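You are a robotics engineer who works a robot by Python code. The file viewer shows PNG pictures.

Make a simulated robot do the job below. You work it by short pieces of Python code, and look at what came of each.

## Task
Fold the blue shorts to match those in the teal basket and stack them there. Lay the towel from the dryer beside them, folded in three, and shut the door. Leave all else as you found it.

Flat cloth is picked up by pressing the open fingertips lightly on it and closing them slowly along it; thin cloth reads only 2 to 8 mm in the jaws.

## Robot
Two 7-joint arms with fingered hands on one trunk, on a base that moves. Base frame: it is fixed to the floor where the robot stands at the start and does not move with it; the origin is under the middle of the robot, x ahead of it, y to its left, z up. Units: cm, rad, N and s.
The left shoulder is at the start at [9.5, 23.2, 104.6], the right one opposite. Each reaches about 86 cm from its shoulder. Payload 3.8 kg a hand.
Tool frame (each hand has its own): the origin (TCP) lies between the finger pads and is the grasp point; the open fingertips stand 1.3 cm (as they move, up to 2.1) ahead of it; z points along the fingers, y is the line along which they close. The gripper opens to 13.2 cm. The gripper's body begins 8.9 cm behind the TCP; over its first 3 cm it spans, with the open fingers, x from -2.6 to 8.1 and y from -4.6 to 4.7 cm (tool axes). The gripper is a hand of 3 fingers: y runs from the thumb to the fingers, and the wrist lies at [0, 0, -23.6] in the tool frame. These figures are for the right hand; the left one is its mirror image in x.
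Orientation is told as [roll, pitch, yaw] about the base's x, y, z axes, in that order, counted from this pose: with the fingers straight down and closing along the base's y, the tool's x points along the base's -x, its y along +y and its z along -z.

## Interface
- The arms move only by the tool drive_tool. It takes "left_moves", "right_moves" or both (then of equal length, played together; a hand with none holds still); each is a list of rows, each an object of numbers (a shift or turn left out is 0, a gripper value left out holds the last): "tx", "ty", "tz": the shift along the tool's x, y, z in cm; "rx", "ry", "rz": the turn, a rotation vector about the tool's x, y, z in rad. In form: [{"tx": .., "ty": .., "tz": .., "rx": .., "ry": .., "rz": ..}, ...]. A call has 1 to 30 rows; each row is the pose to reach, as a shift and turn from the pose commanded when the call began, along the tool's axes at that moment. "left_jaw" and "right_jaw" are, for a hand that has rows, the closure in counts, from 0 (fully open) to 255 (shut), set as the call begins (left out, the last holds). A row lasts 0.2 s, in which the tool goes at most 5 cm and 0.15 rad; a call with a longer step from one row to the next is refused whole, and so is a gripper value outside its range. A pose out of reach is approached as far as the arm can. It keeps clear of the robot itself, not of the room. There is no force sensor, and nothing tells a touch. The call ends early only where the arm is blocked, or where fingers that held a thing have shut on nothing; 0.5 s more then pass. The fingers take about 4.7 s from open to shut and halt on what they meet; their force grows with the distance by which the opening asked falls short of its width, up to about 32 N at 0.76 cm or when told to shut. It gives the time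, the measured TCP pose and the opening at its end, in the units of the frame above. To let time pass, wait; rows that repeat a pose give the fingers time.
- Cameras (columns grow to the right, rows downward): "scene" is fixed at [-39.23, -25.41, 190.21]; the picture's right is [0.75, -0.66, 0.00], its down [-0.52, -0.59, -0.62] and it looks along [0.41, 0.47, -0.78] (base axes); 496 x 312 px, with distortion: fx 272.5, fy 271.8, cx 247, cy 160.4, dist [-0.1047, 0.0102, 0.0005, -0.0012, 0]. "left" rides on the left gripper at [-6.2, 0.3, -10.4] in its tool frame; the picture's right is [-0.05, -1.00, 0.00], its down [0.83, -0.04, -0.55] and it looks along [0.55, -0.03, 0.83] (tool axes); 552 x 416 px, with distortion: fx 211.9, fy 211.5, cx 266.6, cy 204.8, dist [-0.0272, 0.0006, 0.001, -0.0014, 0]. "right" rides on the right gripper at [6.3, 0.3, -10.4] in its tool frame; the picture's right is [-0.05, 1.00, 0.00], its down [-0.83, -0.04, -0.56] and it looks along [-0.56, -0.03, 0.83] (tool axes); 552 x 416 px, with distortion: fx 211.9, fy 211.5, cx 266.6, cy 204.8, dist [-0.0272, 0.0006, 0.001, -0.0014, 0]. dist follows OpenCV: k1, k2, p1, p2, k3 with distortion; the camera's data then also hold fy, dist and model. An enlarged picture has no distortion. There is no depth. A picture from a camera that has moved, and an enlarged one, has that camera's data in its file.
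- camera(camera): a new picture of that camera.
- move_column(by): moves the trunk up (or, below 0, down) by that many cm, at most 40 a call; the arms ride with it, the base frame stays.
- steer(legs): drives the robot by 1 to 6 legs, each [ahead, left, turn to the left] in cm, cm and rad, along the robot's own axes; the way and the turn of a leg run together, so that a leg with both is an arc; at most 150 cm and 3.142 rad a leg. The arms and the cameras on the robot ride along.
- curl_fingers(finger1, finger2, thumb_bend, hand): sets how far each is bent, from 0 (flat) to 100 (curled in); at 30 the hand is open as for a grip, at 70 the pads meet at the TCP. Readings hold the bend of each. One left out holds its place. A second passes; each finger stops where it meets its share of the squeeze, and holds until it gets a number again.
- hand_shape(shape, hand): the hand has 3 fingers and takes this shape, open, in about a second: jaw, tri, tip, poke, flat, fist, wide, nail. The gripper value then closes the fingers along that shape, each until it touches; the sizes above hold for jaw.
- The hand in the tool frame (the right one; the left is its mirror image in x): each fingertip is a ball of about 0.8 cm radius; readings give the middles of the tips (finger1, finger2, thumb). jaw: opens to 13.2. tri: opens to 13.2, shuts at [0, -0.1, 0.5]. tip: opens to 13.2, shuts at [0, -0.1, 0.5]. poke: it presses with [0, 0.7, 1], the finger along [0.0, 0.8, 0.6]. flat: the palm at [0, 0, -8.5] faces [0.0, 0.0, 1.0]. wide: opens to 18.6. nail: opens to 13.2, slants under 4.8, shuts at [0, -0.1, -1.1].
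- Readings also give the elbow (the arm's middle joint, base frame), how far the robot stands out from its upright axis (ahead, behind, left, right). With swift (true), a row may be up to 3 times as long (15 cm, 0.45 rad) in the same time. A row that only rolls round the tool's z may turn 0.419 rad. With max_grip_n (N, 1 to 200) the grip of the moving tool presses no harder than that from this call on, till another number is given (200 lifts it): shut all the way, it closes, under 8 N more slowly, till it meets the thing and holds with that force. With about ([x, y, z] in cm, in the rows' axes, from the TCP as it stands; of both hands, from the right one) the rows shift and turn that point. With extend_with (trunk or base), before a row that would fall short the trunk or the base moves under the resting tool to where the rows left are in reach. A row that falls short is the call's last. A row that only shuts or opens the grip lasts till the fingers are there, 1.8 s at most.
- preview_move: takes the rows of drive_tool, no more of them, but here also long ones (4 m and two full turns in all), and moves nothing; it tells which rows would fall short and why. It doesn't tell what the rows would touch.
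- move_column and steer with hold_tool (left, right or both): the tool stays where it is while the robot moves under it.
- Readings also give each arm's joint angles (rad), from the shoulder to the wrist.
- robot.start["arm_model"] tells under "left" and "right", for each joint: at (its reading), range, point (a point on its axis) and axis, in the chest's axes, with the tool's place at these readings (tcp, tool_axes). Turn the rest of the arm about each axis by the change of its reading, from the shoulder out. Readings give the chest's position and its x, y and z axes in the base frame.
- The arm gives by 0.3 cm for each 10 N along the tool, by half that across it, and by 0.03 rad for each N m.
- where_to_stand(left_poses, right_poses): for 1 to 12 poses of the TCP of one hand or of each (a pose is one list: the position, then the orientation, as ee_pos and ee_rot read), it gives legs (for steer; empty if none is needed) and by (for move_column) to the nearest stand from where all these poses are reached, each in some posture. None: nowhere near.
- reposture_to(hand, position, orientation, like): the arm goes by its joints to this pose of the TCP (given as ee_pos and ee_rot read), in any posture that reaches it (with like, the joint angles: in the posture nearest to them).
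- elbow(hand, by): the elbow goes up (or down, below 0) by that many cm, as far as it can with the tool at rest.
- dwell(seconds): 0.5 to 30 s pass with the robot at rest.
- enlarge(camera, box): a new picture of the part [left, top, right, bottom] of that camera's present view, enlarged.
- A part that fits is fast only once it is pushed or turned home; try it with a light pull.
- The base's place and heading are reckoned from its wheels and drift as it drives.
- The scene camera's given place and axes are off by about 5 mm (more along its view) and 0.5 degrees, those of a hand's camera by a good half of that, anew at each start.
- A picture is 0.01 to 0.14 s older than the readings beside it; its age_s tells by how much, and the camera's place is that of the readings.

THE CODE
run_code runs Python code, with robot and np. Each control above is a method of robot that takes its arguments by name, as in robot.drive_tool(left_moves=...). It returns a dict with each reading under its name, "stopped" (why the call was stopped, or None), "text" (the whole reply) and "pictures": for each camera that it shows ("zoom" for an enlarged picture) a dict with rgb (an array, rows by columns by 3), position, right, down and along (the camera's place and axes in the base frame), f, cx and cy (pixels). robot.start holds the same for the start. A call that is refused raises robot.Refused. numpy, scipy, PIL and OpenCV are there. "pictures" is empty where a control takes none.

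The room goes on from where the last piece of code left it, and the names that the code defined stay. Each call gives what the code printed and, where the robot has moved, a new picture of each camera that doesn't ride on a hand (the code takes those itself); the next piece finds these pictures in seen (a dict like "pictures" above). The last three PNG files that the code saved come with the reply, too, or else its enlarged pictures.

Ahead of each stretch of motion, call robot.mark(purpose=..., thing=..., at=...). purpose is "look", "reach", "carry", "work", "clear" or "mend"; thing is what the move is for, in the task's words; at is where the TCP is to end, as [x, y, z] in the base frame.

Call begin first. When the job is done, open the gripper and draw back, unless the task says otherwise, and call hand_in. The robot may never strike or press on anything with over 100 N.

Request:
begin()

```text
The code runs in /workdir/runs/start0.
time_s: 0.0
left_ee_pos: [48.99, 7.55, 103.39]
left_ee_rot: [-0.003, -0.005, 0.0]
left_width: 13.19
left_shape: jaw
left_bend: [30.0, 30.0, 30.0]
left_fingertips: [[-1.17, 7.31, 0.52], [1.26, 7.38, 0.52], [0.03, -7.46, 0.36]]
left_joint angles: [2.628, 0.986, -1.538, 1.58, -1.019, 1.688, -0.41]
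left_elbow: [34.8, 33.6, 121.81]
right_ee_pos: [41.06, -29.49, 111.53]
right_ee_rot: [0.003, -0.007, 0.007]
right_width: 13.19
right_shape: jaw
right_bend: [30.0, 30.0, 30.0]
right_fingertips: [[1.24, 7.42, 0.53], [-1.2, 7.38, 0.55], [-0.03, -7.44, 0.36]]
right_joint angles: [0.342, 2.419, 0.691, 1.593, -0.74, 1.822, 2.18]
right_elbow: [16.71, -44.3, 125.4]
trunk travel left (down, up): [-33.0, 15.1]
robot x, y, heading: [-0.04, -0.42, -0.001]
stands out: [58.0, 28.0, 40.0, 52.0]
chest position: [5.03, 0.0, 103.02]
chest axes: [[0.8609, 0.0, -0.5087], [0.0, 1.0, 0.0], [0.5087, 0.0, 0.8609]]
at 0 s; pictures: scene
```

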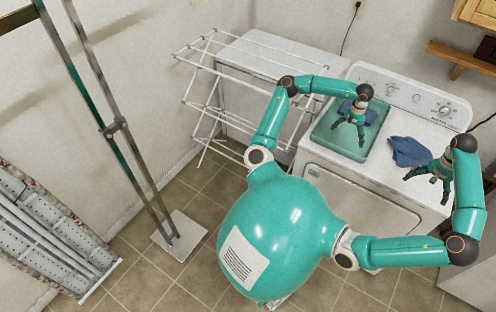

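```python
print(robot.start.keys())
import json
for k,v in robot.start.items():
    if k not in('pictures','text'): print(k, v)
from PIL import Image
def save(p,name,scale=1):
    im=Image.fromarray(p['rgb'].astype(np.uint8))
    if scale!=1: im=im.resize((int(im.width*scale),int(im.height*scale)),Image.LANCZOS)
    im.save(name)
z=robot.enlarge(camera='scene',box=[280,50,496,280])
save(z['pictures']['zoom'],'z.png')
l=robot.camera(camera='left'); r=robot.camera(camera='right')
save(l['pictures']['left'],'l.png',2); save(r['pictures']['right'],'r.png',2)
print({k:v for k,v in l['pictures']['left'].items() if k!='rgb'})
print({k:v for k,v in z['pictures']['zoom'].items() if k!='rgb'}, z['pictures']['zoom']['rgb'].shape)
```

```text
dict_keys(['stopped', 'text', 'time_s', 'left_ee_pos', 'left_ee_rot', 'left_width', 'left_shape', 'left_bend', 'left_fingertips', 'left_joint angles', 'left_elbow', 'right_ee_pos', 'right_ee_rot', 'right_width', 'right_shape', 'right_bend', 'right_fingertips', 'right_joint angles', 'right_elbow', 'trunk travel left (down, up)', 'robot x, y, heading', 'stands out', 'chest position', 'chest axes', 'pictures', 'arm_model'])
stopped None
time_s 0.0
left_ee_pos [48.99, 7.55, 103.39]
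left_ee_rot [-0.003, -0.005, 0.0]
left_width 13.19
left_shape jaw
left_bend [30.0, 30.0, 30.0]
left_fingertips [[-1.17, 7.31, 0.52], [1.26, 7.38, 0.52], [0.03, -7.46, 0.36]]
left_joint angles [2.628, 0.986, -1.538, 1.58, -1.019, 1.688, -0.41]
left_elbow [34.8, 33.6, 121.81]
right_ee_pos [41.06, -29.49, 111.53]
right_ee_rot [0.003, -0.007, 0.007]
right_width 13.19
right_shape jaw
right_bend [30.0, 30.0, 30.0]
right_fingertips [[1.24, 7.42, 0.53], [-1.2, 7.38, 0.55], [-0.03, -7.44, 0.36]]
right_joint angles [0.342, 2.419, 0.691, 1.593, -0.74, 1.822, 2.18]
right_elbow [16.71, -44.3, 125.4]
trunk travel left (down, up) [-33.0, 15.1]
robot x, y, heading [-0.04, -0.42, -0.001]
stands out [58.0, 28.0, 40.0, 52.0]
chest position [5.03, 0.0, 103.02]
chest axes [[0.8609, 0.0, -0.5087], [0.0, 1.0, 0.0], [0.5087, 0.0, 0.8609]]
arm_model {'left': {'at': [2.62829, 0.98541, -1.53729, 1.57882, -1.01892, 1.68791, -0.41068], 'range': [[-1.15192, 2.96706], [-0.40143, 2.56563], [-2.56563, 2.56563], [0.03491, 2.51327], [-2.86234, 2.86234], [-2.00713, 2.00713], [-3.00197, 3.00197]], 'point': [[2.0, 17.39, 0.0], [3.0, 23.16, 3.65], [6.68, 27.08, 11.69], [16.09, 33.55, 31.38], [19.87, 26.06, 36.77], [25.51, 7.65, 42.98], [28.33, 7.62, 38.26]], 'axis': [[0.0, -0.9553, -0.2955], [-0.8712, -0.1451, 0.4691], [-0.3801, -0.4055, -0.8314], [0.8811, 0.1148, -0.4588], [-0.2785, 0.9101, -0.3069], [0.7875, 0.3993, 0.4695], [-0.5135, 0.0039, 0.8581]], 'slides': [False, False, False, False, False, False, False], 'tcp': [37.64, 7.55, 22.7], 'tool_axes': [[-0.8581, -0.0001, -0.5135], [0.0019, 1.0, -0.0034], [0.5135, -0.0039, -0.8581]]}, 'right': {'at': [0.34191, 2.41833, 0.69045, 1.59296, -0.7395, 1.82265, 2.18027], 'range': [[-1.15192, 2.96706], [-0.40143, 2.56563], [-2.56563, 2.56563], [0.03491, 2.51327], [-2.86234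, 2.86234], [-2.00713, 2.00713], [-3.00197, 3.00197]], 'point': [[2.0, -17.39, 0.0], [2.68, -24.26, 0.11], [1.0, -30.74, 7.09], [-1.33, -44.27, 25.24], [3.4, -40.89, 33.34], [14.49, -29.58, 45.93], [17.32, -29.56, 41.22]], 'axis': [[0.0, -0.9553, 0.2955], [-0.9421, -0.0991, -0.3203], [-0.1745, -0.6707, 0.7209], [-0.8207, 0.5036, 0.2699], [0.5478, 0.5592, 0.6223], [-0.4969, 0.8159, -0.2958], [0.5153, 0.0032, -0.857]], 'slides': [False, False, False, False, False, False, False], 'tcp': [26.67, -29.5, 25.68], 'tool_axes': [[-0.857, -0.0071, -0.5153], [-0.0077, 1.0, -0.0009], [0.5153, 0.0032, -0.857]]}}
{'position': array([ 55.08,   7.83, 113.74]), 'right': array([ 0.0532, -0.9986,  0.004 ]), 'down': array([-0.8337, -0.0422,  0.5506]), 'along': array([-0.5496, -0.0326, -0.8348]), 'f': 211.9, 'cx': 266.6, 'cy': 204.8, 'fy': 211.5, 'dist': array([-0.0272,  0.0006,  0.001 , -0.0014,  0.    ]), 'model': 'radial', 'age_s': 0.025}
{'position': array([-39.23, -25.41, 190.21]), 'right': array([ 0.7493, -0.6622,  0.    ]), 'down': array([-0.5193, -0.5875, -0.6206]), 'along': array([ 0.411 ,  0.465 , -0.7841]), 'f': 322.9, 'cx': 140.4, 'cy': 149.6, 'age_s': 0.106} (312, 496, 3)
at 0 s; pictures: z.png, l.png, r.png
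```

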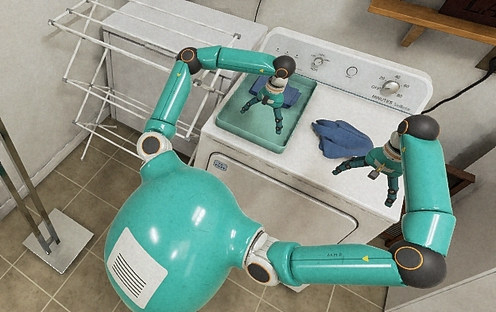

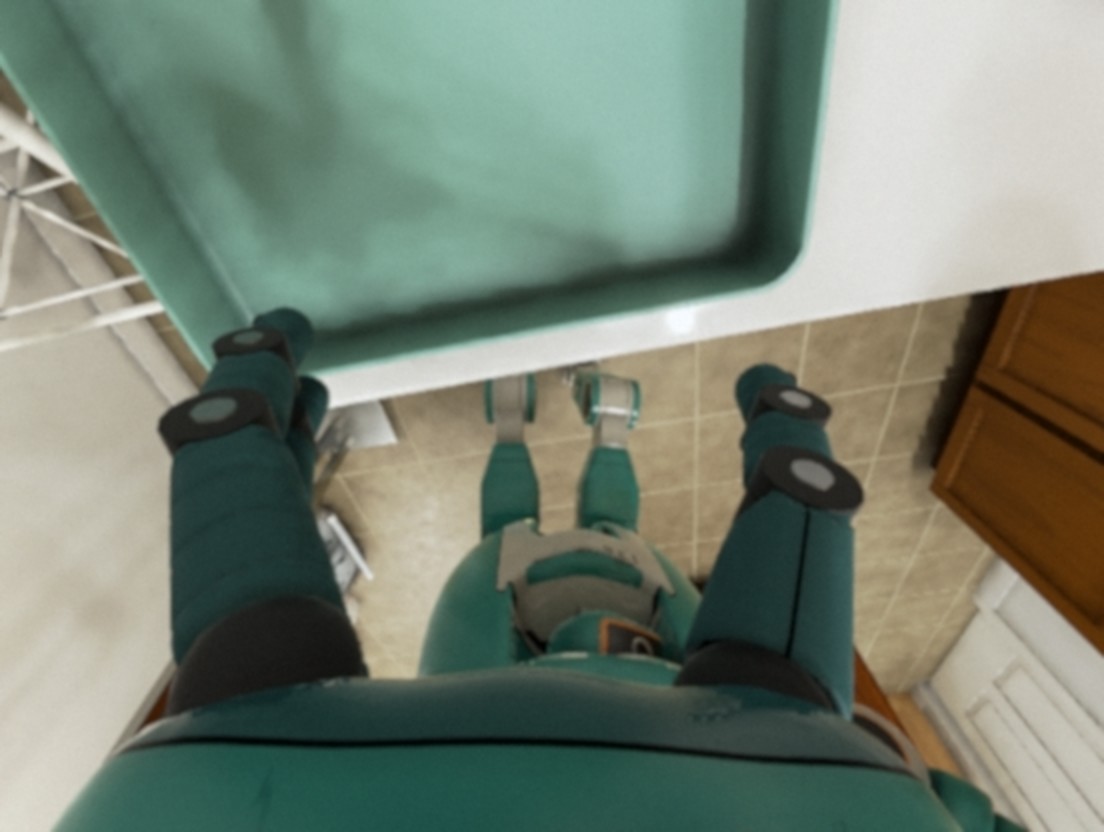

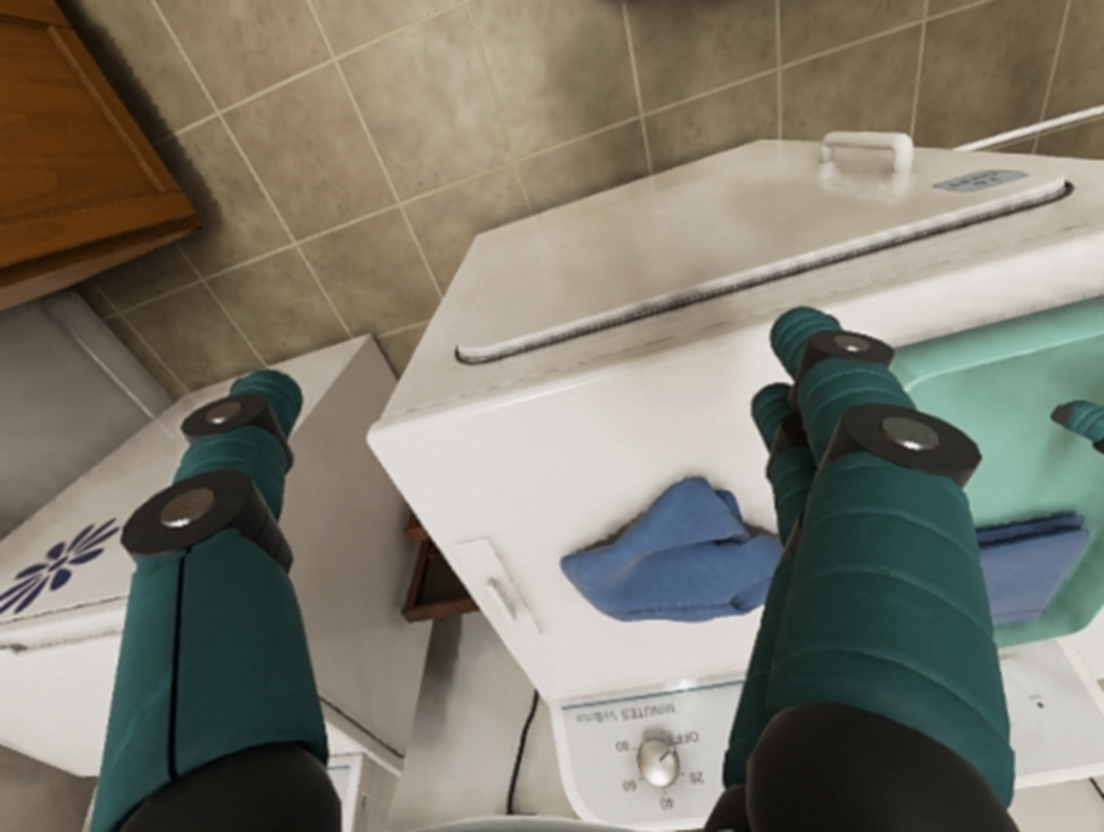

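```python
z1=robot.enlarge(camera='scene',box=[305,90,400,170])['pictures']['zoom']
save(z1,'z1.png',2)
z2=robot.enlarge(camera='scene',box=[375,120,445,180])['pictures']['zoom']
save(z2,'z2.png',2)
z3=robot.enlarge(camera='right',box=[260,220,420,330])['pictures']['zoom']
save(z3,'z3.png',2)
```

```text
at 0 s; pictures: z1.png, z2.png, z3.png
```

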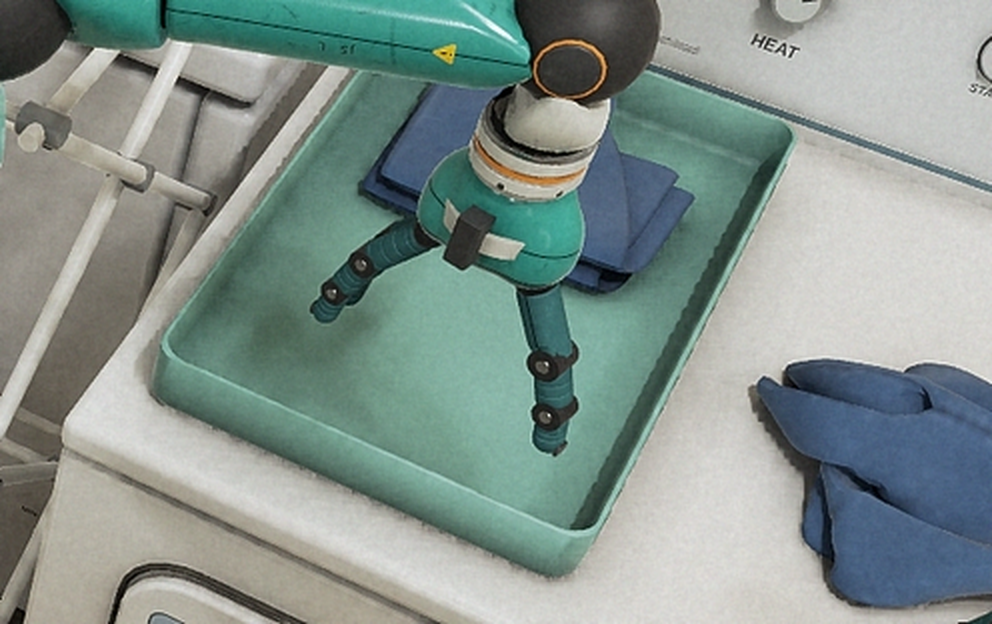

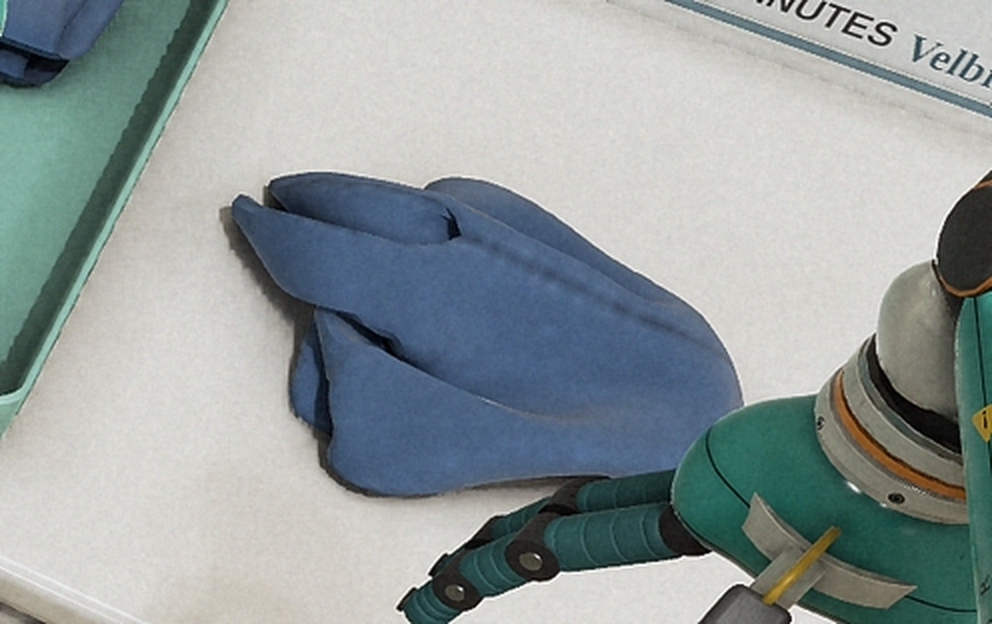

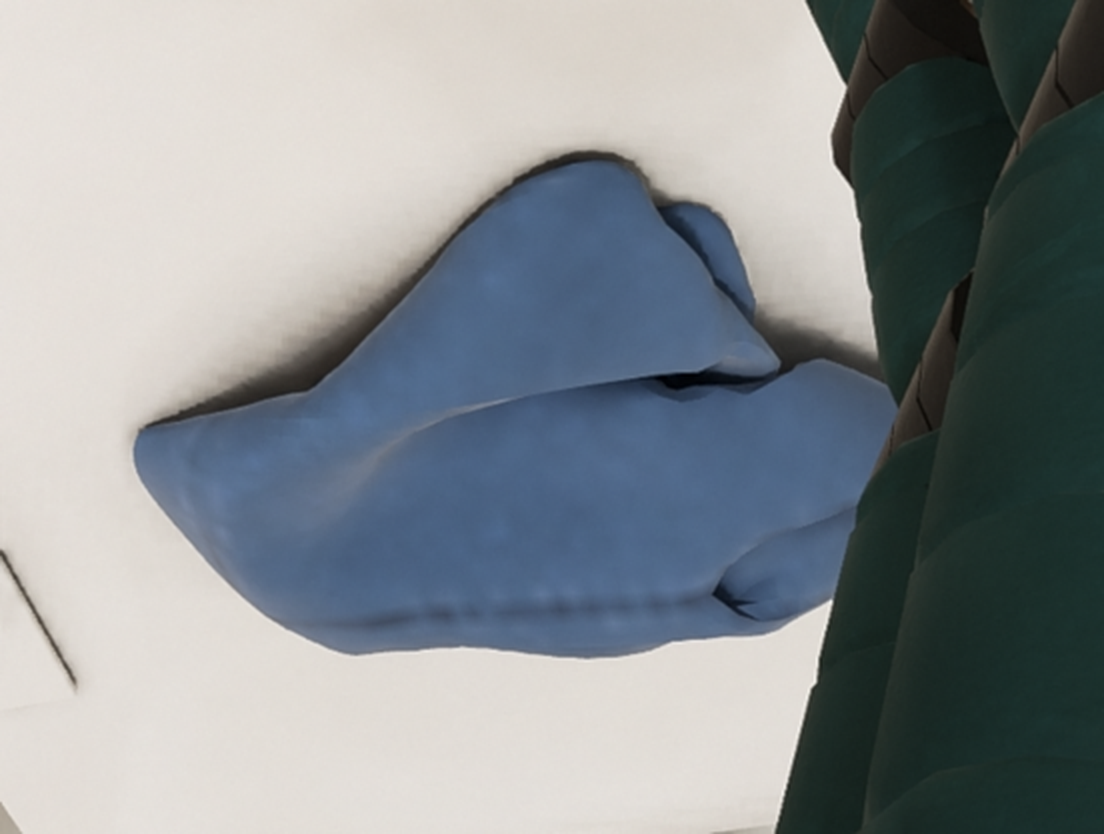

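```python
import cv2
from scipy.spatial.transform import Rotation as Rot
def ray(p,u,v):
    fx=p['f']; fy=p.get('fy',fx)
    if 'dist' in p and p['dist'] is not None:
        K=np.array([[fx,0,p['cx']],[0,fy,p['cy']],[0,0,1.]])
        x,y=cv2.undistortPointsIter(np.array([[[u,v]]],float),K,np.array(p['dist'],float),None,None,(cv2.TERM_CRITERIA_COUNT|cv2.TERM_CRITERIA_EPS,50,1e-9))[0,0]
    else:
        x=(u-p['cx'])/fx; y=(v-p['cy'])/fy
    d=x*np.array(p['right'])+y*np.array(p['down'])+np.array(p['along'])
    return np.array(p['position'],float), d/np.linalg.norm(d)
def hit(p,u,v,z):
    o,d=ray(p,u,v); return o+d*(z-o[2])/d[2]
def tri(*obs):
    A=np.zeros((3,3));b=np.zeros(3);rs=[]
    for p,u,v in obs:
        o,d=ray(p,u,v); M=np.eye(3)-np.outer(d,d); A+=M;b+=M@o; rs.append((o,M))
    X=np.linalg.solve(A,b)
    return X.round(2),[round(float(np.linalg.norm(M@(X-o))),2) for o,M in rs]
def proj(p,X):
    X=np.atleast_2d(np.array(X,float))-np.array(p['position'])
    c=np.stack([X@np.array(p['right']),X@np.array(p['down']),X@np.array(p['along'])],1)
    x=c[:,0]/c[:,2];y=c[:,1]/c[:,2]
    if 'dist' in p and p['dist'] is not None:
        k1,k2,p1,p2,k3=p['dist']; r2=x*x+y*y; f=1+k1*r2+k2*r2*r2+k3*r2**3
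        x,y=x*f+2*p1*x*y+p2*(r2+2*x*x), y*f+p1*(r2+2*y*y)+2*p2*x*y
    return np.stack([p['f']*x+p['cx'],p.get('fy',p['f'])*y+p['cy']],1)
S0=robot.start['pictures']['scene']; L0=l['pictures']['left']; R0=r['pictures']['right']; Z0=z['pictures']['zoom']
print({k:v for k,v in S0.items() if k!='rgb'})
print('shorts leg tip', tri((z2,320/2,312/2),(z3,775/2,368/2)))
print('crotch', tri((z2,457/2,235/2),(z3,715/2,595/2)))
print('basket near right top corner', tri((z1,590/2,535/2),(L0,793/2,268/2)))
za=robot.enlarge(camera='scene',box=[280,130,470,290])['pictures']['zoom']; save(za,'za.png',2)
zb=robot.enlarge(camera='right',box=[380,40,552,170])['pictures']['zoom']; save(zb,'zb.png',2)
zc=robot.enlarge(camera='right',box=[420,190,552,340])['pictures']['zoom']; save(zc,'zc.png',2)
```

```text
{'position': array([-39.23, -25.41, 190.21]), 'right': array([ 0.7493, -0.6622,  0.    ]), 'down': array([-0.5193, -0.5875, -0.6206]), 'along': array([ 0.411 ,  0.465 , -0.7841]), 'f': 272.5, 'cx': 247.0, 'cy': 160.4, 'fy': 271.8, 'dist': array([-0.1047,  0.0102,  0.0005, -0.0012,  0.    ]), 'model': 'radial', 'age_s': 0.106}
shorts leg tip (array([ 66.16, -11.12,  96.95]), [0.26, 0.26])
crotch (array([ 70.  , -13.52, 101.21]), [0.06, 0.06])
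basket near right top corner (array([51.21, -4.07, 95.66]), [0.54, 0.54])
at 0 s; pictures: za.png, zb.png, zc.png
```

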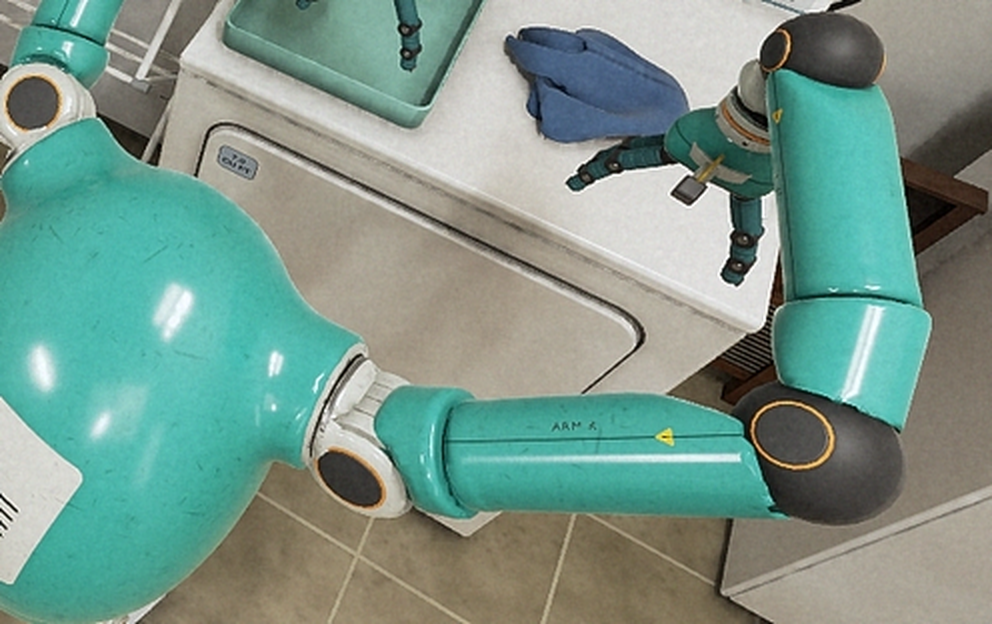

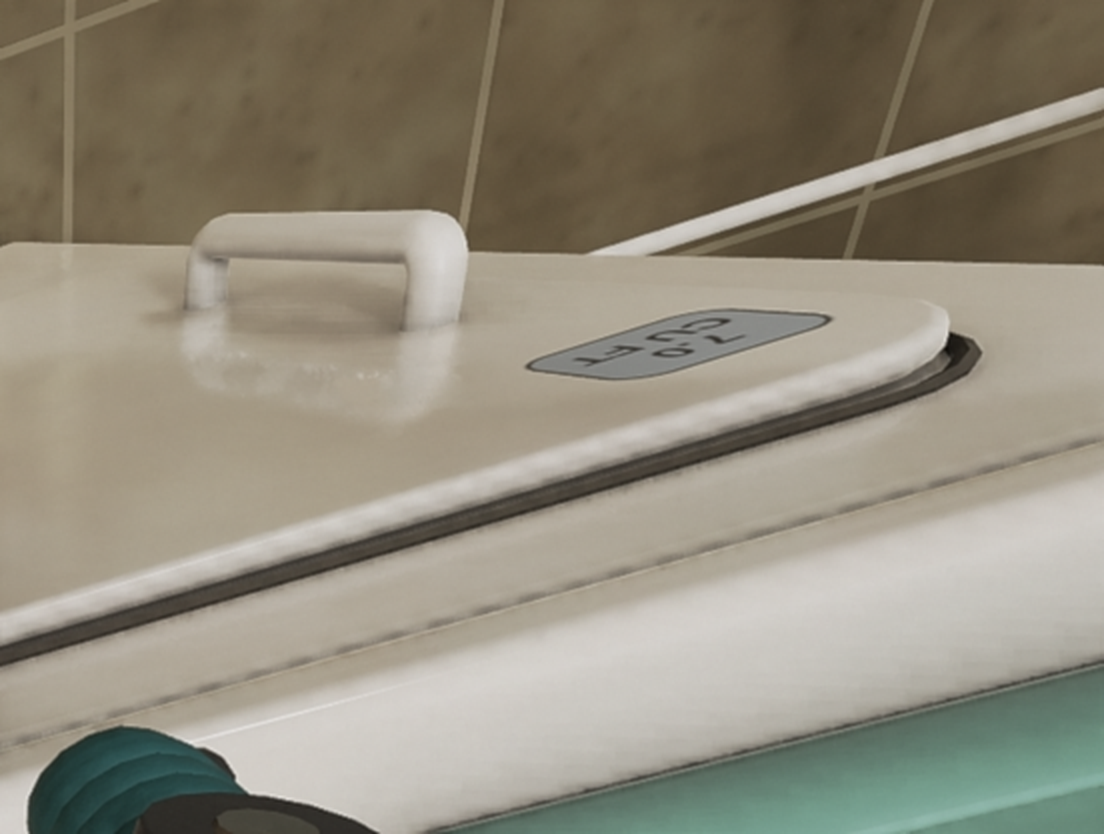

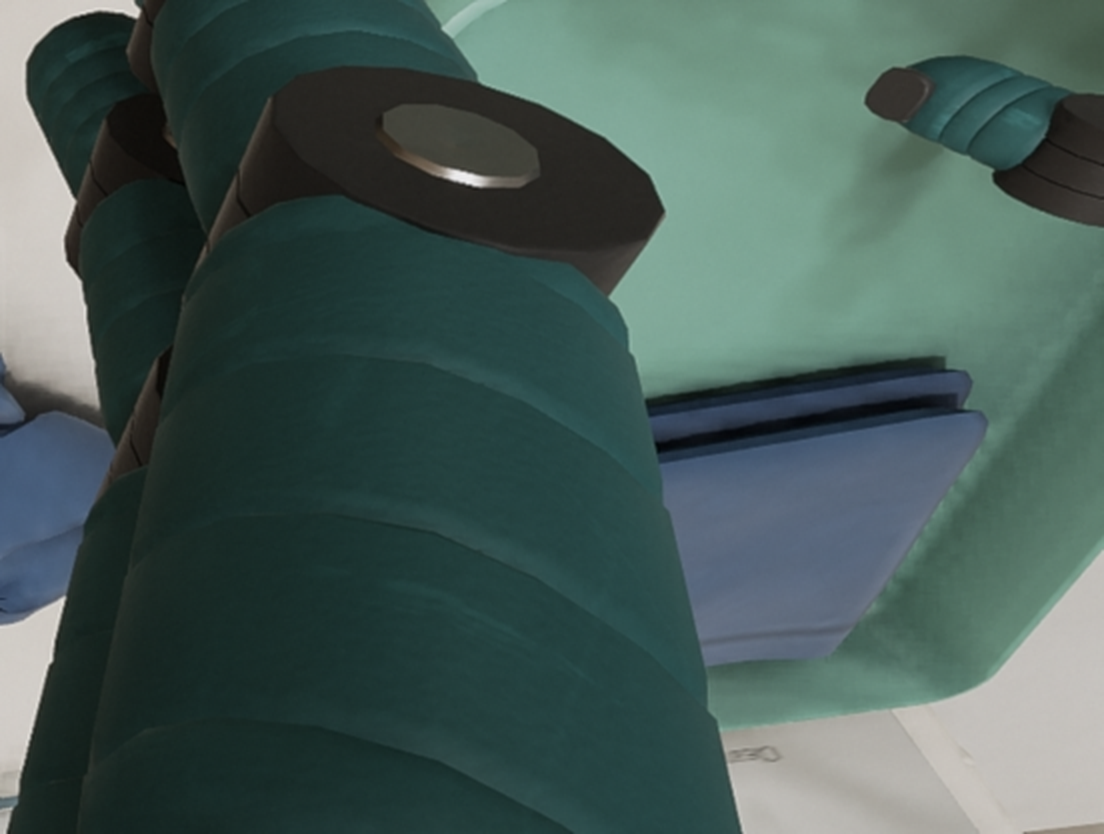

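```python
print('top front right', tri((za,762/2,325/2),(R0,373/2,436/2)))
print('bottom front right', tri((za,467/2,536/2),(R0,476/2,235/2)))
print('label', tri((za,237/2,162/2),(zb,680/2,345/2)))
print('door tl', tri((za,212/2,131/2),(zb,975/2,350/2)))
print('door tr', tri((za,641/2,330/2),(R0,459/2,355/2)))
for zt in (91,92,93):
    print(zt,'edge from L', hit(L0,330/2,408/2,zt).round(1), hit(L0,1100/2,272/2,zt).round(1))
    print(' scene corners', hit(za,182/2,62/2,zt).round(1), hit(za,762/2,325/2,zt).round(1))
    print(' R', hit(R0,373/2,436/2,zt).round(1))
zd=robot.enlarge(camera='right',box=[170,190,310,350])['pictures']['zoom']; save(zd,'zd.png',2)
ze=robot.enlarge(camera='scene',box=[400,90,496,170])['pictures']['zoom']; save(ze,'ze.png',2)
zf=robot.enlarge(camera='scene',box=[160,20,340,190])['pictures']['zoom']; save(zf,'zf.png',2)
```

```text
top front right (array([ 60.55, -46.91,  87.57]), [0.08, 0.08])
bottom front right (array([ 58.85, -46.03,   0.74]), [0.53, 0.53])
label (array([39.62, 12.38, 78.5 ]), [0.47, 0.47])
door tl (array([39.4 , 17.5 , 81.75]), [0.91, 0.91])
door tr (array([ 55.16, -38.43,  80.75]), [0.27, 0.27])
91 edge from L [39.6 20.  91. ] [ 51.  -24.3  91. ]
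 scene corners [37.9 24.  91. ] [ 57.3 -46.2  91. ]
 R [ 57.9 -45.1  91. ]
92 edge from L [40.3 19.5 92. ] [ 51.2 -22.9  92. ]
 scene corners [37.1 23.5 92. ] [ 56.3 -46.   92. ]
 R [ 57.1 -44.6  92. ]
93 edge from L [40.9 18.9 93. ] [ 51.4 -21.5  93. ]
 scene corners [36.4 23.  93. ] [ 55.4 -45.8  93. ]
 R [ 56.4 -44.1  93. ]
at 0 s; pictures: zd.png, ze.png, zf.png
```

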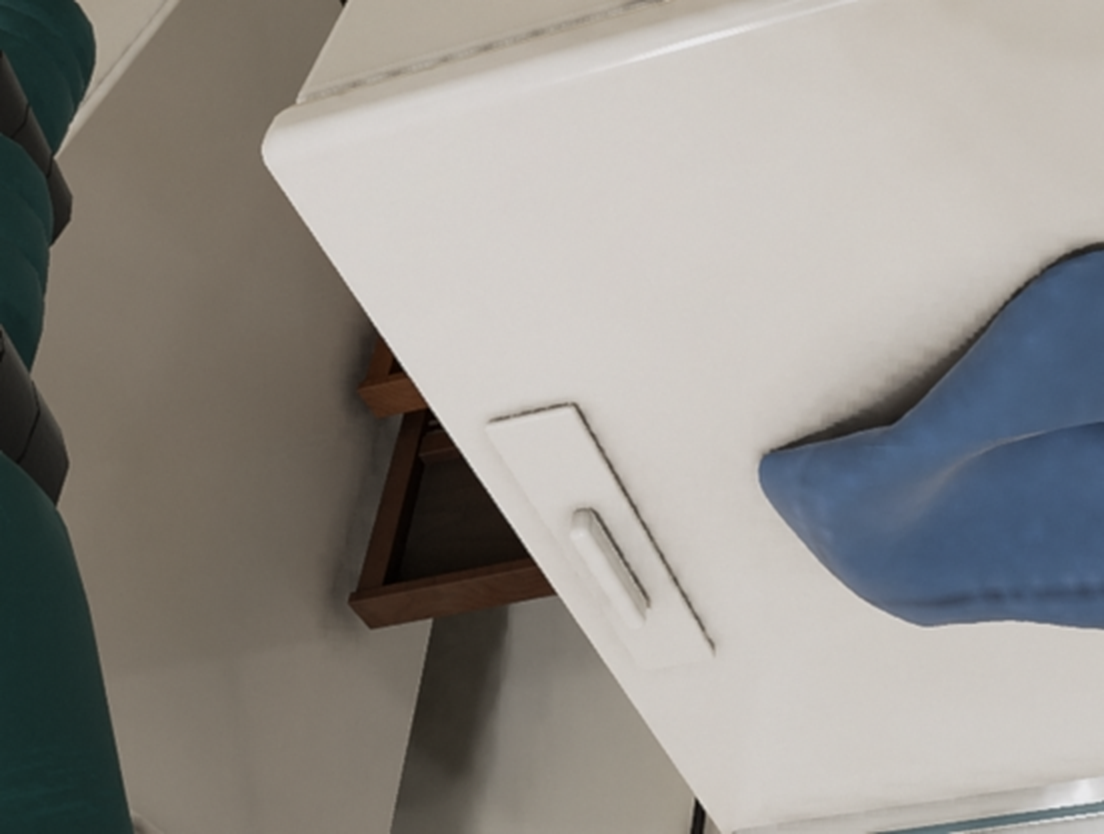

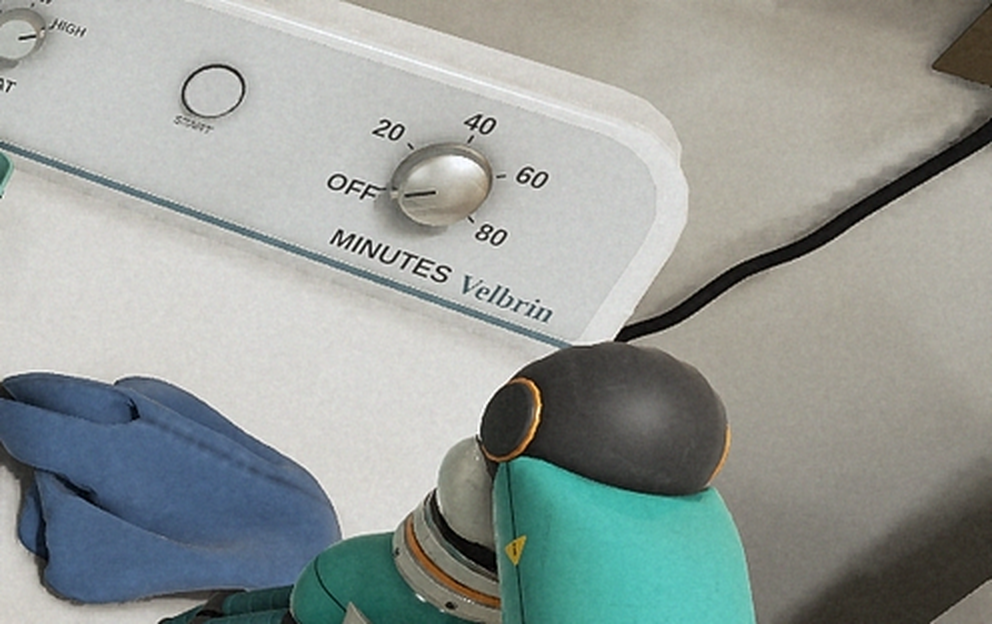

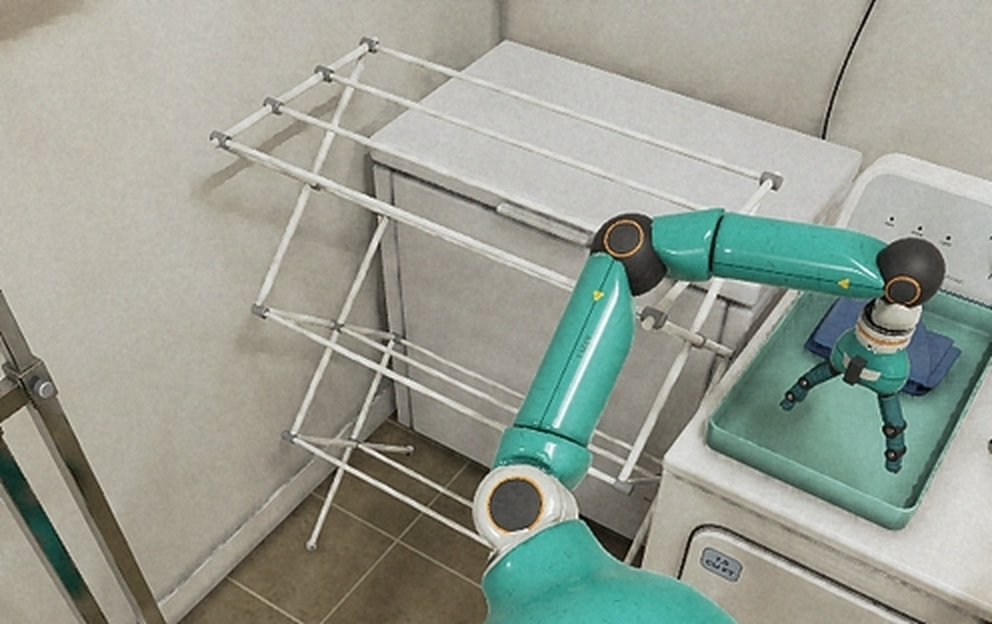

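```python
np.set_printoptions(precision=2,suppress=True)
print('knob', tri((ze,443/2,187/2),(R0,659/2,765/2)))
print('stripe end', tri((ze,570/2,346/2),(R0,563/2,709/2)))
print('basket corners z95.5', [hit(z1,u/2,v/2,95.5).round(1) for u,v in [(160,350),(590,540),(795,128)]])
print('basket bottom z91', [hit(z1,u/2,v/2,91).round(1) for u,v in [(155,400),(565,577)]])
print('ref', [hit(z1,u/2,v/2,92.5).round(1) for u,v in [(360,185),(610,292),(693,197),(430,88)]])
print('ref corner tri', tri((z1,360/2,186/2),(zc,970/2,378/2)), tri((z1,378/2,175/2),(zc,987/2,420/2)))
print('feet', hit(L0,510/2,400/2,8), hit(L0,610/2,400/2,8))
print('rack foot', hit(zf,310/2,545/2,0), [hit(zf,220/2,138/2,h) for h in (90,100,110)], [hit(zf,652/2,318/2,h) for h in (90,100,110)])
print('white cab right floor corner', hit(za,722/2,595/2,0), hit(R0,368/2,335/2,0))
print('wood cab', hit(R0,200/2,227/2,0), hit(R0,200/2,227/2,10), hit(L0,1005/2,290/2,10))
print('stand base', [hit(S0,u,v,0).round(0) for u,v in [(150,237),(183,262),(208,232),(176,210)]], 'board', [hit(S0,u,v,0).round(0) for u,v in [(80,303),(122,260)]])
R00=np.diag([-1.,1,-1])
def RM(rpy): return Rot.from_euler('xyz',rpy).as_matrix()@R00
def RPY(R): return Rot.from_matrix(R@R00).as_euler('xyz')
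state={'last':robot.start}
cmd={h:(np.array(robot.start[h+'_ee_pos'],float),RM(robot.start[h+'_ee_rot'])) for h in('left','right')}
def sync(res=None,hands=('left','right')):
    res=res or state['last']
    for h in hands: cmd[h]=(np.array(res[h+'_ee_pos'],float),RM(res[h+'_ee_rot']))
def rowof(base,p,R):
    p0,R0_=base
    t=R0_.T@(np.array(p)-p0); rv=Rot.from_matrix(R0_.T@R).as_rotvec()
    return dict(tx=float(t[0]),ty=float(t[1]),tz=float(t[2]),rx=float(rv[0]),ry=float(rv[1]),rz=float(rv[2]))
print(robot.preview_move(left_moves=[rowof(cmd['left'],[62,15,110],RM([0,-0.58,0.267]))])['text'])
```

```text
knob (array([101.74, -16.78, 104.18]), [0.49, 0.49])
stripe end (array([103.97, -28.7 ,  96.65]), [0.71, 0.71])
basket corners z95.5 [array([44.4, 22.7, 95.5]), array([51.5, -4.6, 95.5]), array([95.2,  7. , 95.5])]
basket bottom z91 [array([44.5, 22.2, 91. ]), array([52.1, -4.3, 91. ])]
ref [array([70.4, 25.4, 92.5]), array([74.3,  7.4, 92.5]), array([87.1,  8.9, 92.5]), array([83.1, 28.5, 92.5])]
ref corner tri (array([67.89, 24.07, 95.07]), [0.32, 0.32]) (array([68.17, 23.17, 96.57]), [0.4, 0.4])
feet [-11.49  10.7    8.  ] [ -9.99 -18.76   8.  ]
rack foot [ 22.41 109.31   0.  ] [array([ 37.13, 138.41,  90.  ]), array([ 29.51, 122.06, 100.  ]), array([ 21.89, 105.71, 110.  ])] [array([60.31, 46.63, 90.  ]), array([ 50.38,  39.44, 100.  ]), array([ 40.45,  32.25, 110.  ])]
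white cab right floor corner [ 85.1  -83.01   0.  ] [ 86.81 -82.68   0.  ]
wood cab [  52.77 -120.54    0.  ] [  51.28 -113.07   10.  ] [  29.98 -115.65   10.  ]
stand base [array([-41.,  81.,   0.]), array([-33.,  49.,   0.]), array([-6., 56.,  0.]), array([-14.,  87.,   0.])] board [array([-102.,   70.,    0.]), array([-66.,  78.,   0.])]
every row is in reach
left fingertips at the last pose, as now bent (base frame): [[61.3, 22.5, 110.2], [59.3, 22.0, 108.9], [64.2, 7.8, 109.7]]
at 0 s; pictures: scene
```

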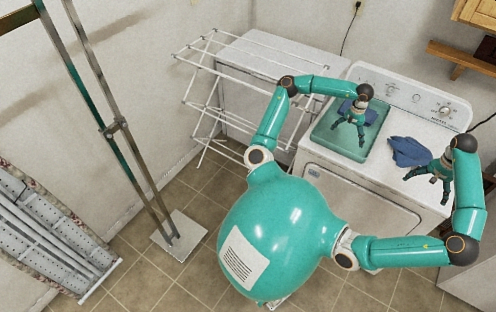

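```python
TH=0.26; O=np.array([48.,-11,0]); RD=Rot.from_euler('z',TH).as_matrix()
def W(p): return O+RD@np.array(p,float)      # dryer frame -> base frame
def D(p): return (np.array(p,float)-O)@RD
def legto(x,y,th):
    x0,y0,h0=state['last']['robot x, y, heading']; d=th-h0
    v=Rot.from_euler('z',-h0).as_matrix()[:2,:2]@np.array([x-x0,y-y0])
    if abs(d)>1e-4:
        V=np.array([[np.sin(d)/d,-(1-np.cos(d))/d],[(1-np.cos(d))/d,np.sin(d)/d]]); v=np.linalg.solve(V,v)
    return [float(v[0]),float(v[1]),float(d)]
def rep(res):
    state['last']=res
    print('t',res['time_s'],'stopped',res['stopped'])
    for h in('left','right'):
        R=RM(res[h+'_ee_rot'])
        print(' ',h,'D',D(res[h+'_ee_pos']),'rpyD',RPY(RD.T@R),'w',res[h+'_width'],'elbowD',D(res[h+'_elbow']).round(0),'q',res[h+'_joint angles'])
    b=res['robot x, y, heading']; print('  base D',D([b[0],b[1],0])[:2],round(b[2]-TH,3),'trunk',res['trunk travel left (down, up)'],'chest',D(res['chest position']))
tgt=W([-29,-6,0]); leg=legto(tgt[0],tgt[1],TH); print(leg)
robot.mark(purpose='reach',thing='blue shorts',at=W([20,1.5,103.4]).tolist())
res=robot.steer(legs=[leg]); rep(res); sync()
print(res['text'])
def cam(c): return robot.camera(camera=c)['pictures'][c]
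def zoom(c,box): return robot.enlarge(camera=c,box=[int(b) for b in box])['pictures']['zoom']
L1=cam('left');R1=cam('right');S1=cam('scene')
save(L1,'l.png',2);save(R1,'r.png',2)
Z1=zoom('scene',[305,80,465,210]); save(Z1,'z.png',2)
```

```text
[18.350867661702388, -26.49309777604024, 0.261]
t 3.0 stopped None
  left D [ 20.45   1.56 103.4 ] rpyD [-0. -0. -0.] w 13.19 elbowD [  6.  28. 122.] q [2.628, 0.986, -1.538, 1.578, -1.019, 1.688, -0.41]
  right D [ 12.44 -35.46 111.55] rpyD [ 0.   -0.01  0.  ] w 13.19 elbowD [-12. -50. 125.] q [0.342, 2.419, 0.691, 1.593, -0.74, 1.822, 2.18]
  base D [-28.69  -6.09] 0.0 trunk [-33.0, 15.1] chest [-23.53  -5.91 102.99]
time_s: 3.0
left_ee_pos: [67.36, -4.24, 103.4]
left_ee_rot: [-0.004, -0.005, 0.258]
left_width: 13.19
left_shape: jaw
left_bend: [30.0, 30.0, 30.0]
left_fingertips: [[-1.17, 7.31, 0.52], [1.26, 7.38, 0.52], [0.03, -7.46, 0.36]]
left_joint angles: [2.628, 0.986, -1.538, 1.578, -1.019, 1.688, -0.41]
left_elbow: [47.09, 17.29, 121.78]
right_ee_pos: [69.14, -42.07, 111.55]
right_ee_rot: [0.004, -0.007, 0.265]
right_width: 13.19
right_shape: jaw
right_bend: [30.0, 30.0, 30.0]
right_fingertips: [[1.24, 7.42, 0.53], [-1.2, 7.38, 0.55], [-0.03, -7.44, 0.36]]
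right_joint angles: [0.342, 2.419, 0.691, 1.593, -0.74, 1.822, 2.18]
right_elbow: [49.41, -62.61, 125.37]
trunk travel left (down, up): [-33.0, 15.1]
robot x, y, heading: [21.84, -24.26, 0.26]
stands out: [58.0, 28.0, 40.0, 52.0]
chest position: [26.78, -22.76, 102.99]
chest axes: [[0.8326, 0.2197, -0.5084], [-0.2553, 0.9668, -0.0003], [0.4915, 0.1301, 0.8611]]
at 3 s; pictures: scene, l.png, r.png, z.png
```

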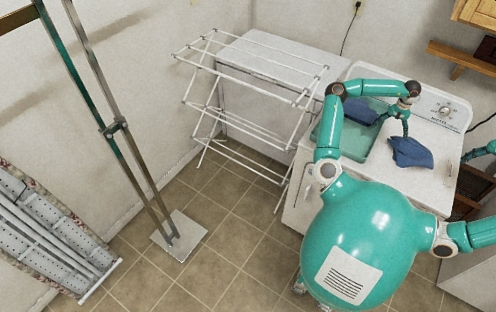

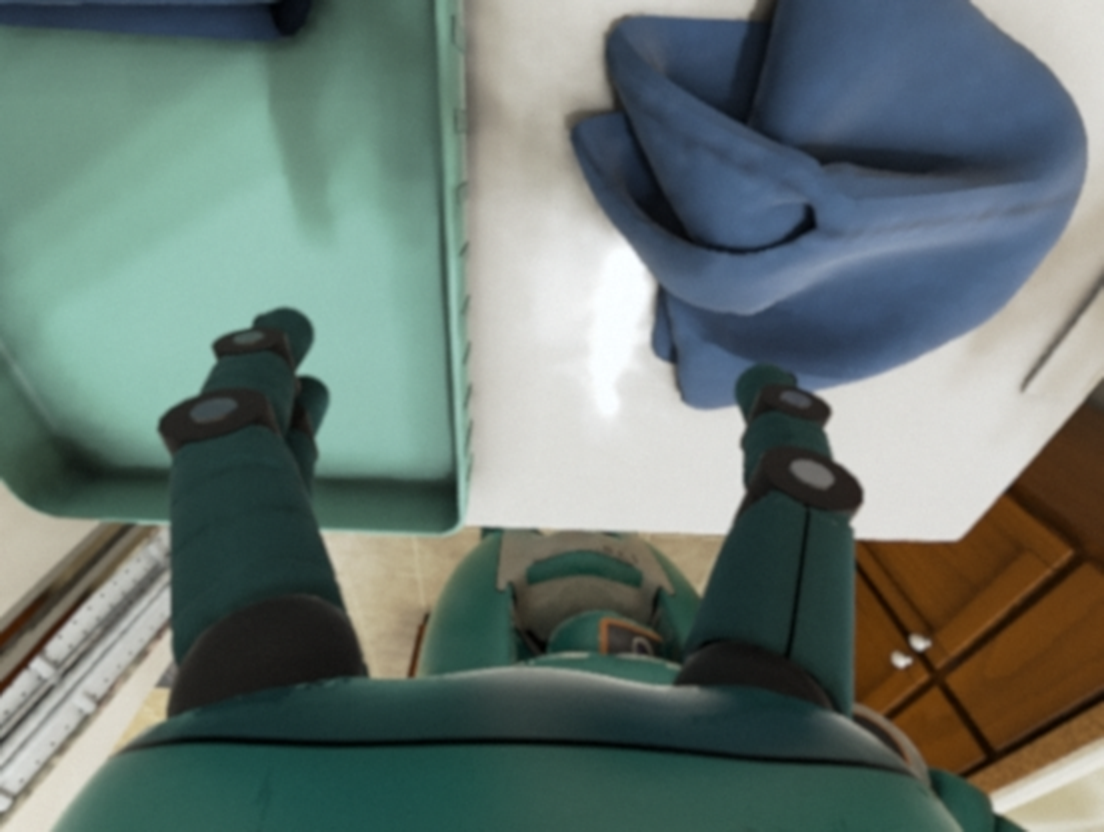

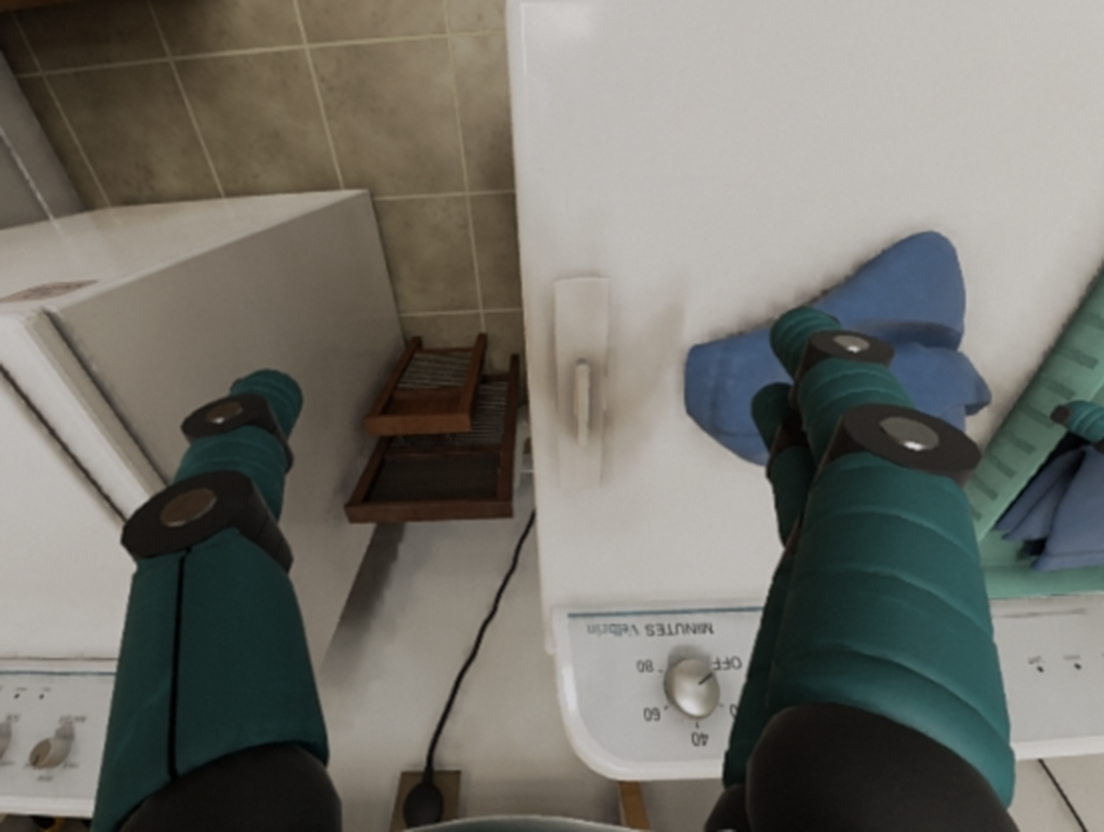

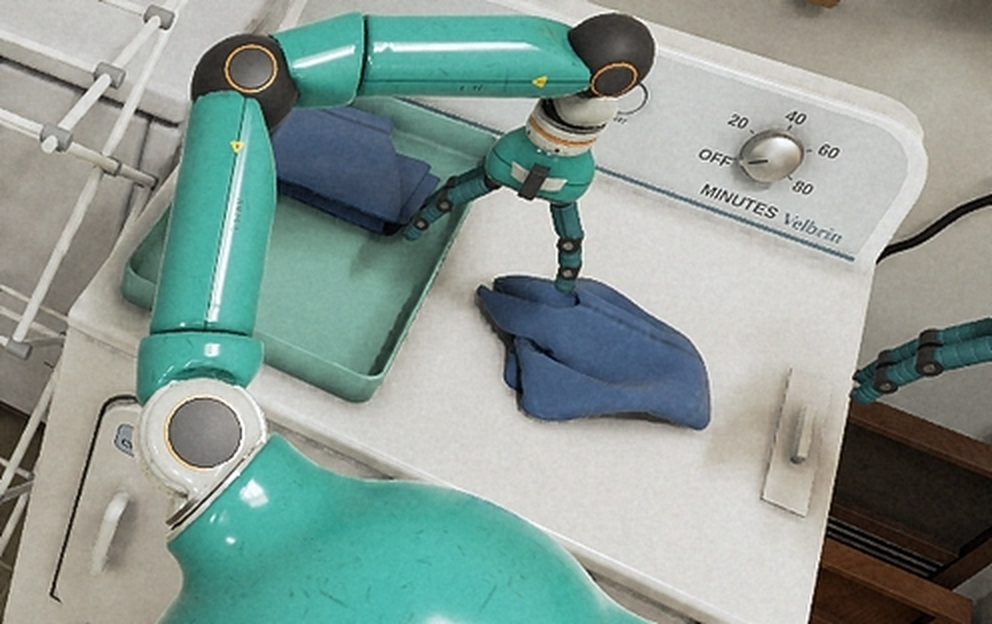

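```python
Za=zoom('scene',[340,90,392,130]); save(Za,'za.png',2)
Zb=zoom('scene',[382,128,442,174]); save(Zb,'zb.png',2)
Zc=zoom('left',[270,0,552,215]); save(Zc,'zc.png',2)
print('lint corner', tri((Z1,806/2,516/2),(R1,556/2,279/2)), tri((Z1,762/2,499/2),(R1,609/2,277/2)))
print('lint corner RR', tri((zd,487/2,423/2),(R1,556/2,279/2)), tri((zd,577/2,403/2),(R1,609/2,277/2)))
print('lint near-left L', tri((Z1,762/2,499/2),(L1,1024/2,388/2),(R1,609/2,277/2)))
print('crotch', tri((z2,457/2,235/2),(L1,813/2,215/2)))
print('legtip', tri((z2,240/2,198/2),(L1,577/2,128/2)))
print('legtip2', tri((z2,272/2,185/2),(L1,617/2,25/2)))
```

```text
lint corner (array([ 71.27, -40.28,  92.17]), [0.32, 0.32]) (array([ 70.33, -36.64,  92.01]), [0.34, 0.34])
lint corner RR (array([ 71.47, -39.69,  92.48]), [0.36, 0.36]) (array([ 70.66, -35.94,  92.18]), [0.45, 0.45])
lint near-left L (array([ 70.46, -36.55,  91.61]), [0.42, 0.22, 0.34])
crotch (array([ 74.12, -12.89,  97.62]), [0.18, 0.18])
legtip (array([73.94, -4.05, 93.24]), [0.07, 0.07])
legtip2 (array([77.75, -4.38, 91.77]), [0.14, 0.14])
at 3 s; pictures: za.png, zb.png, zc.png
```

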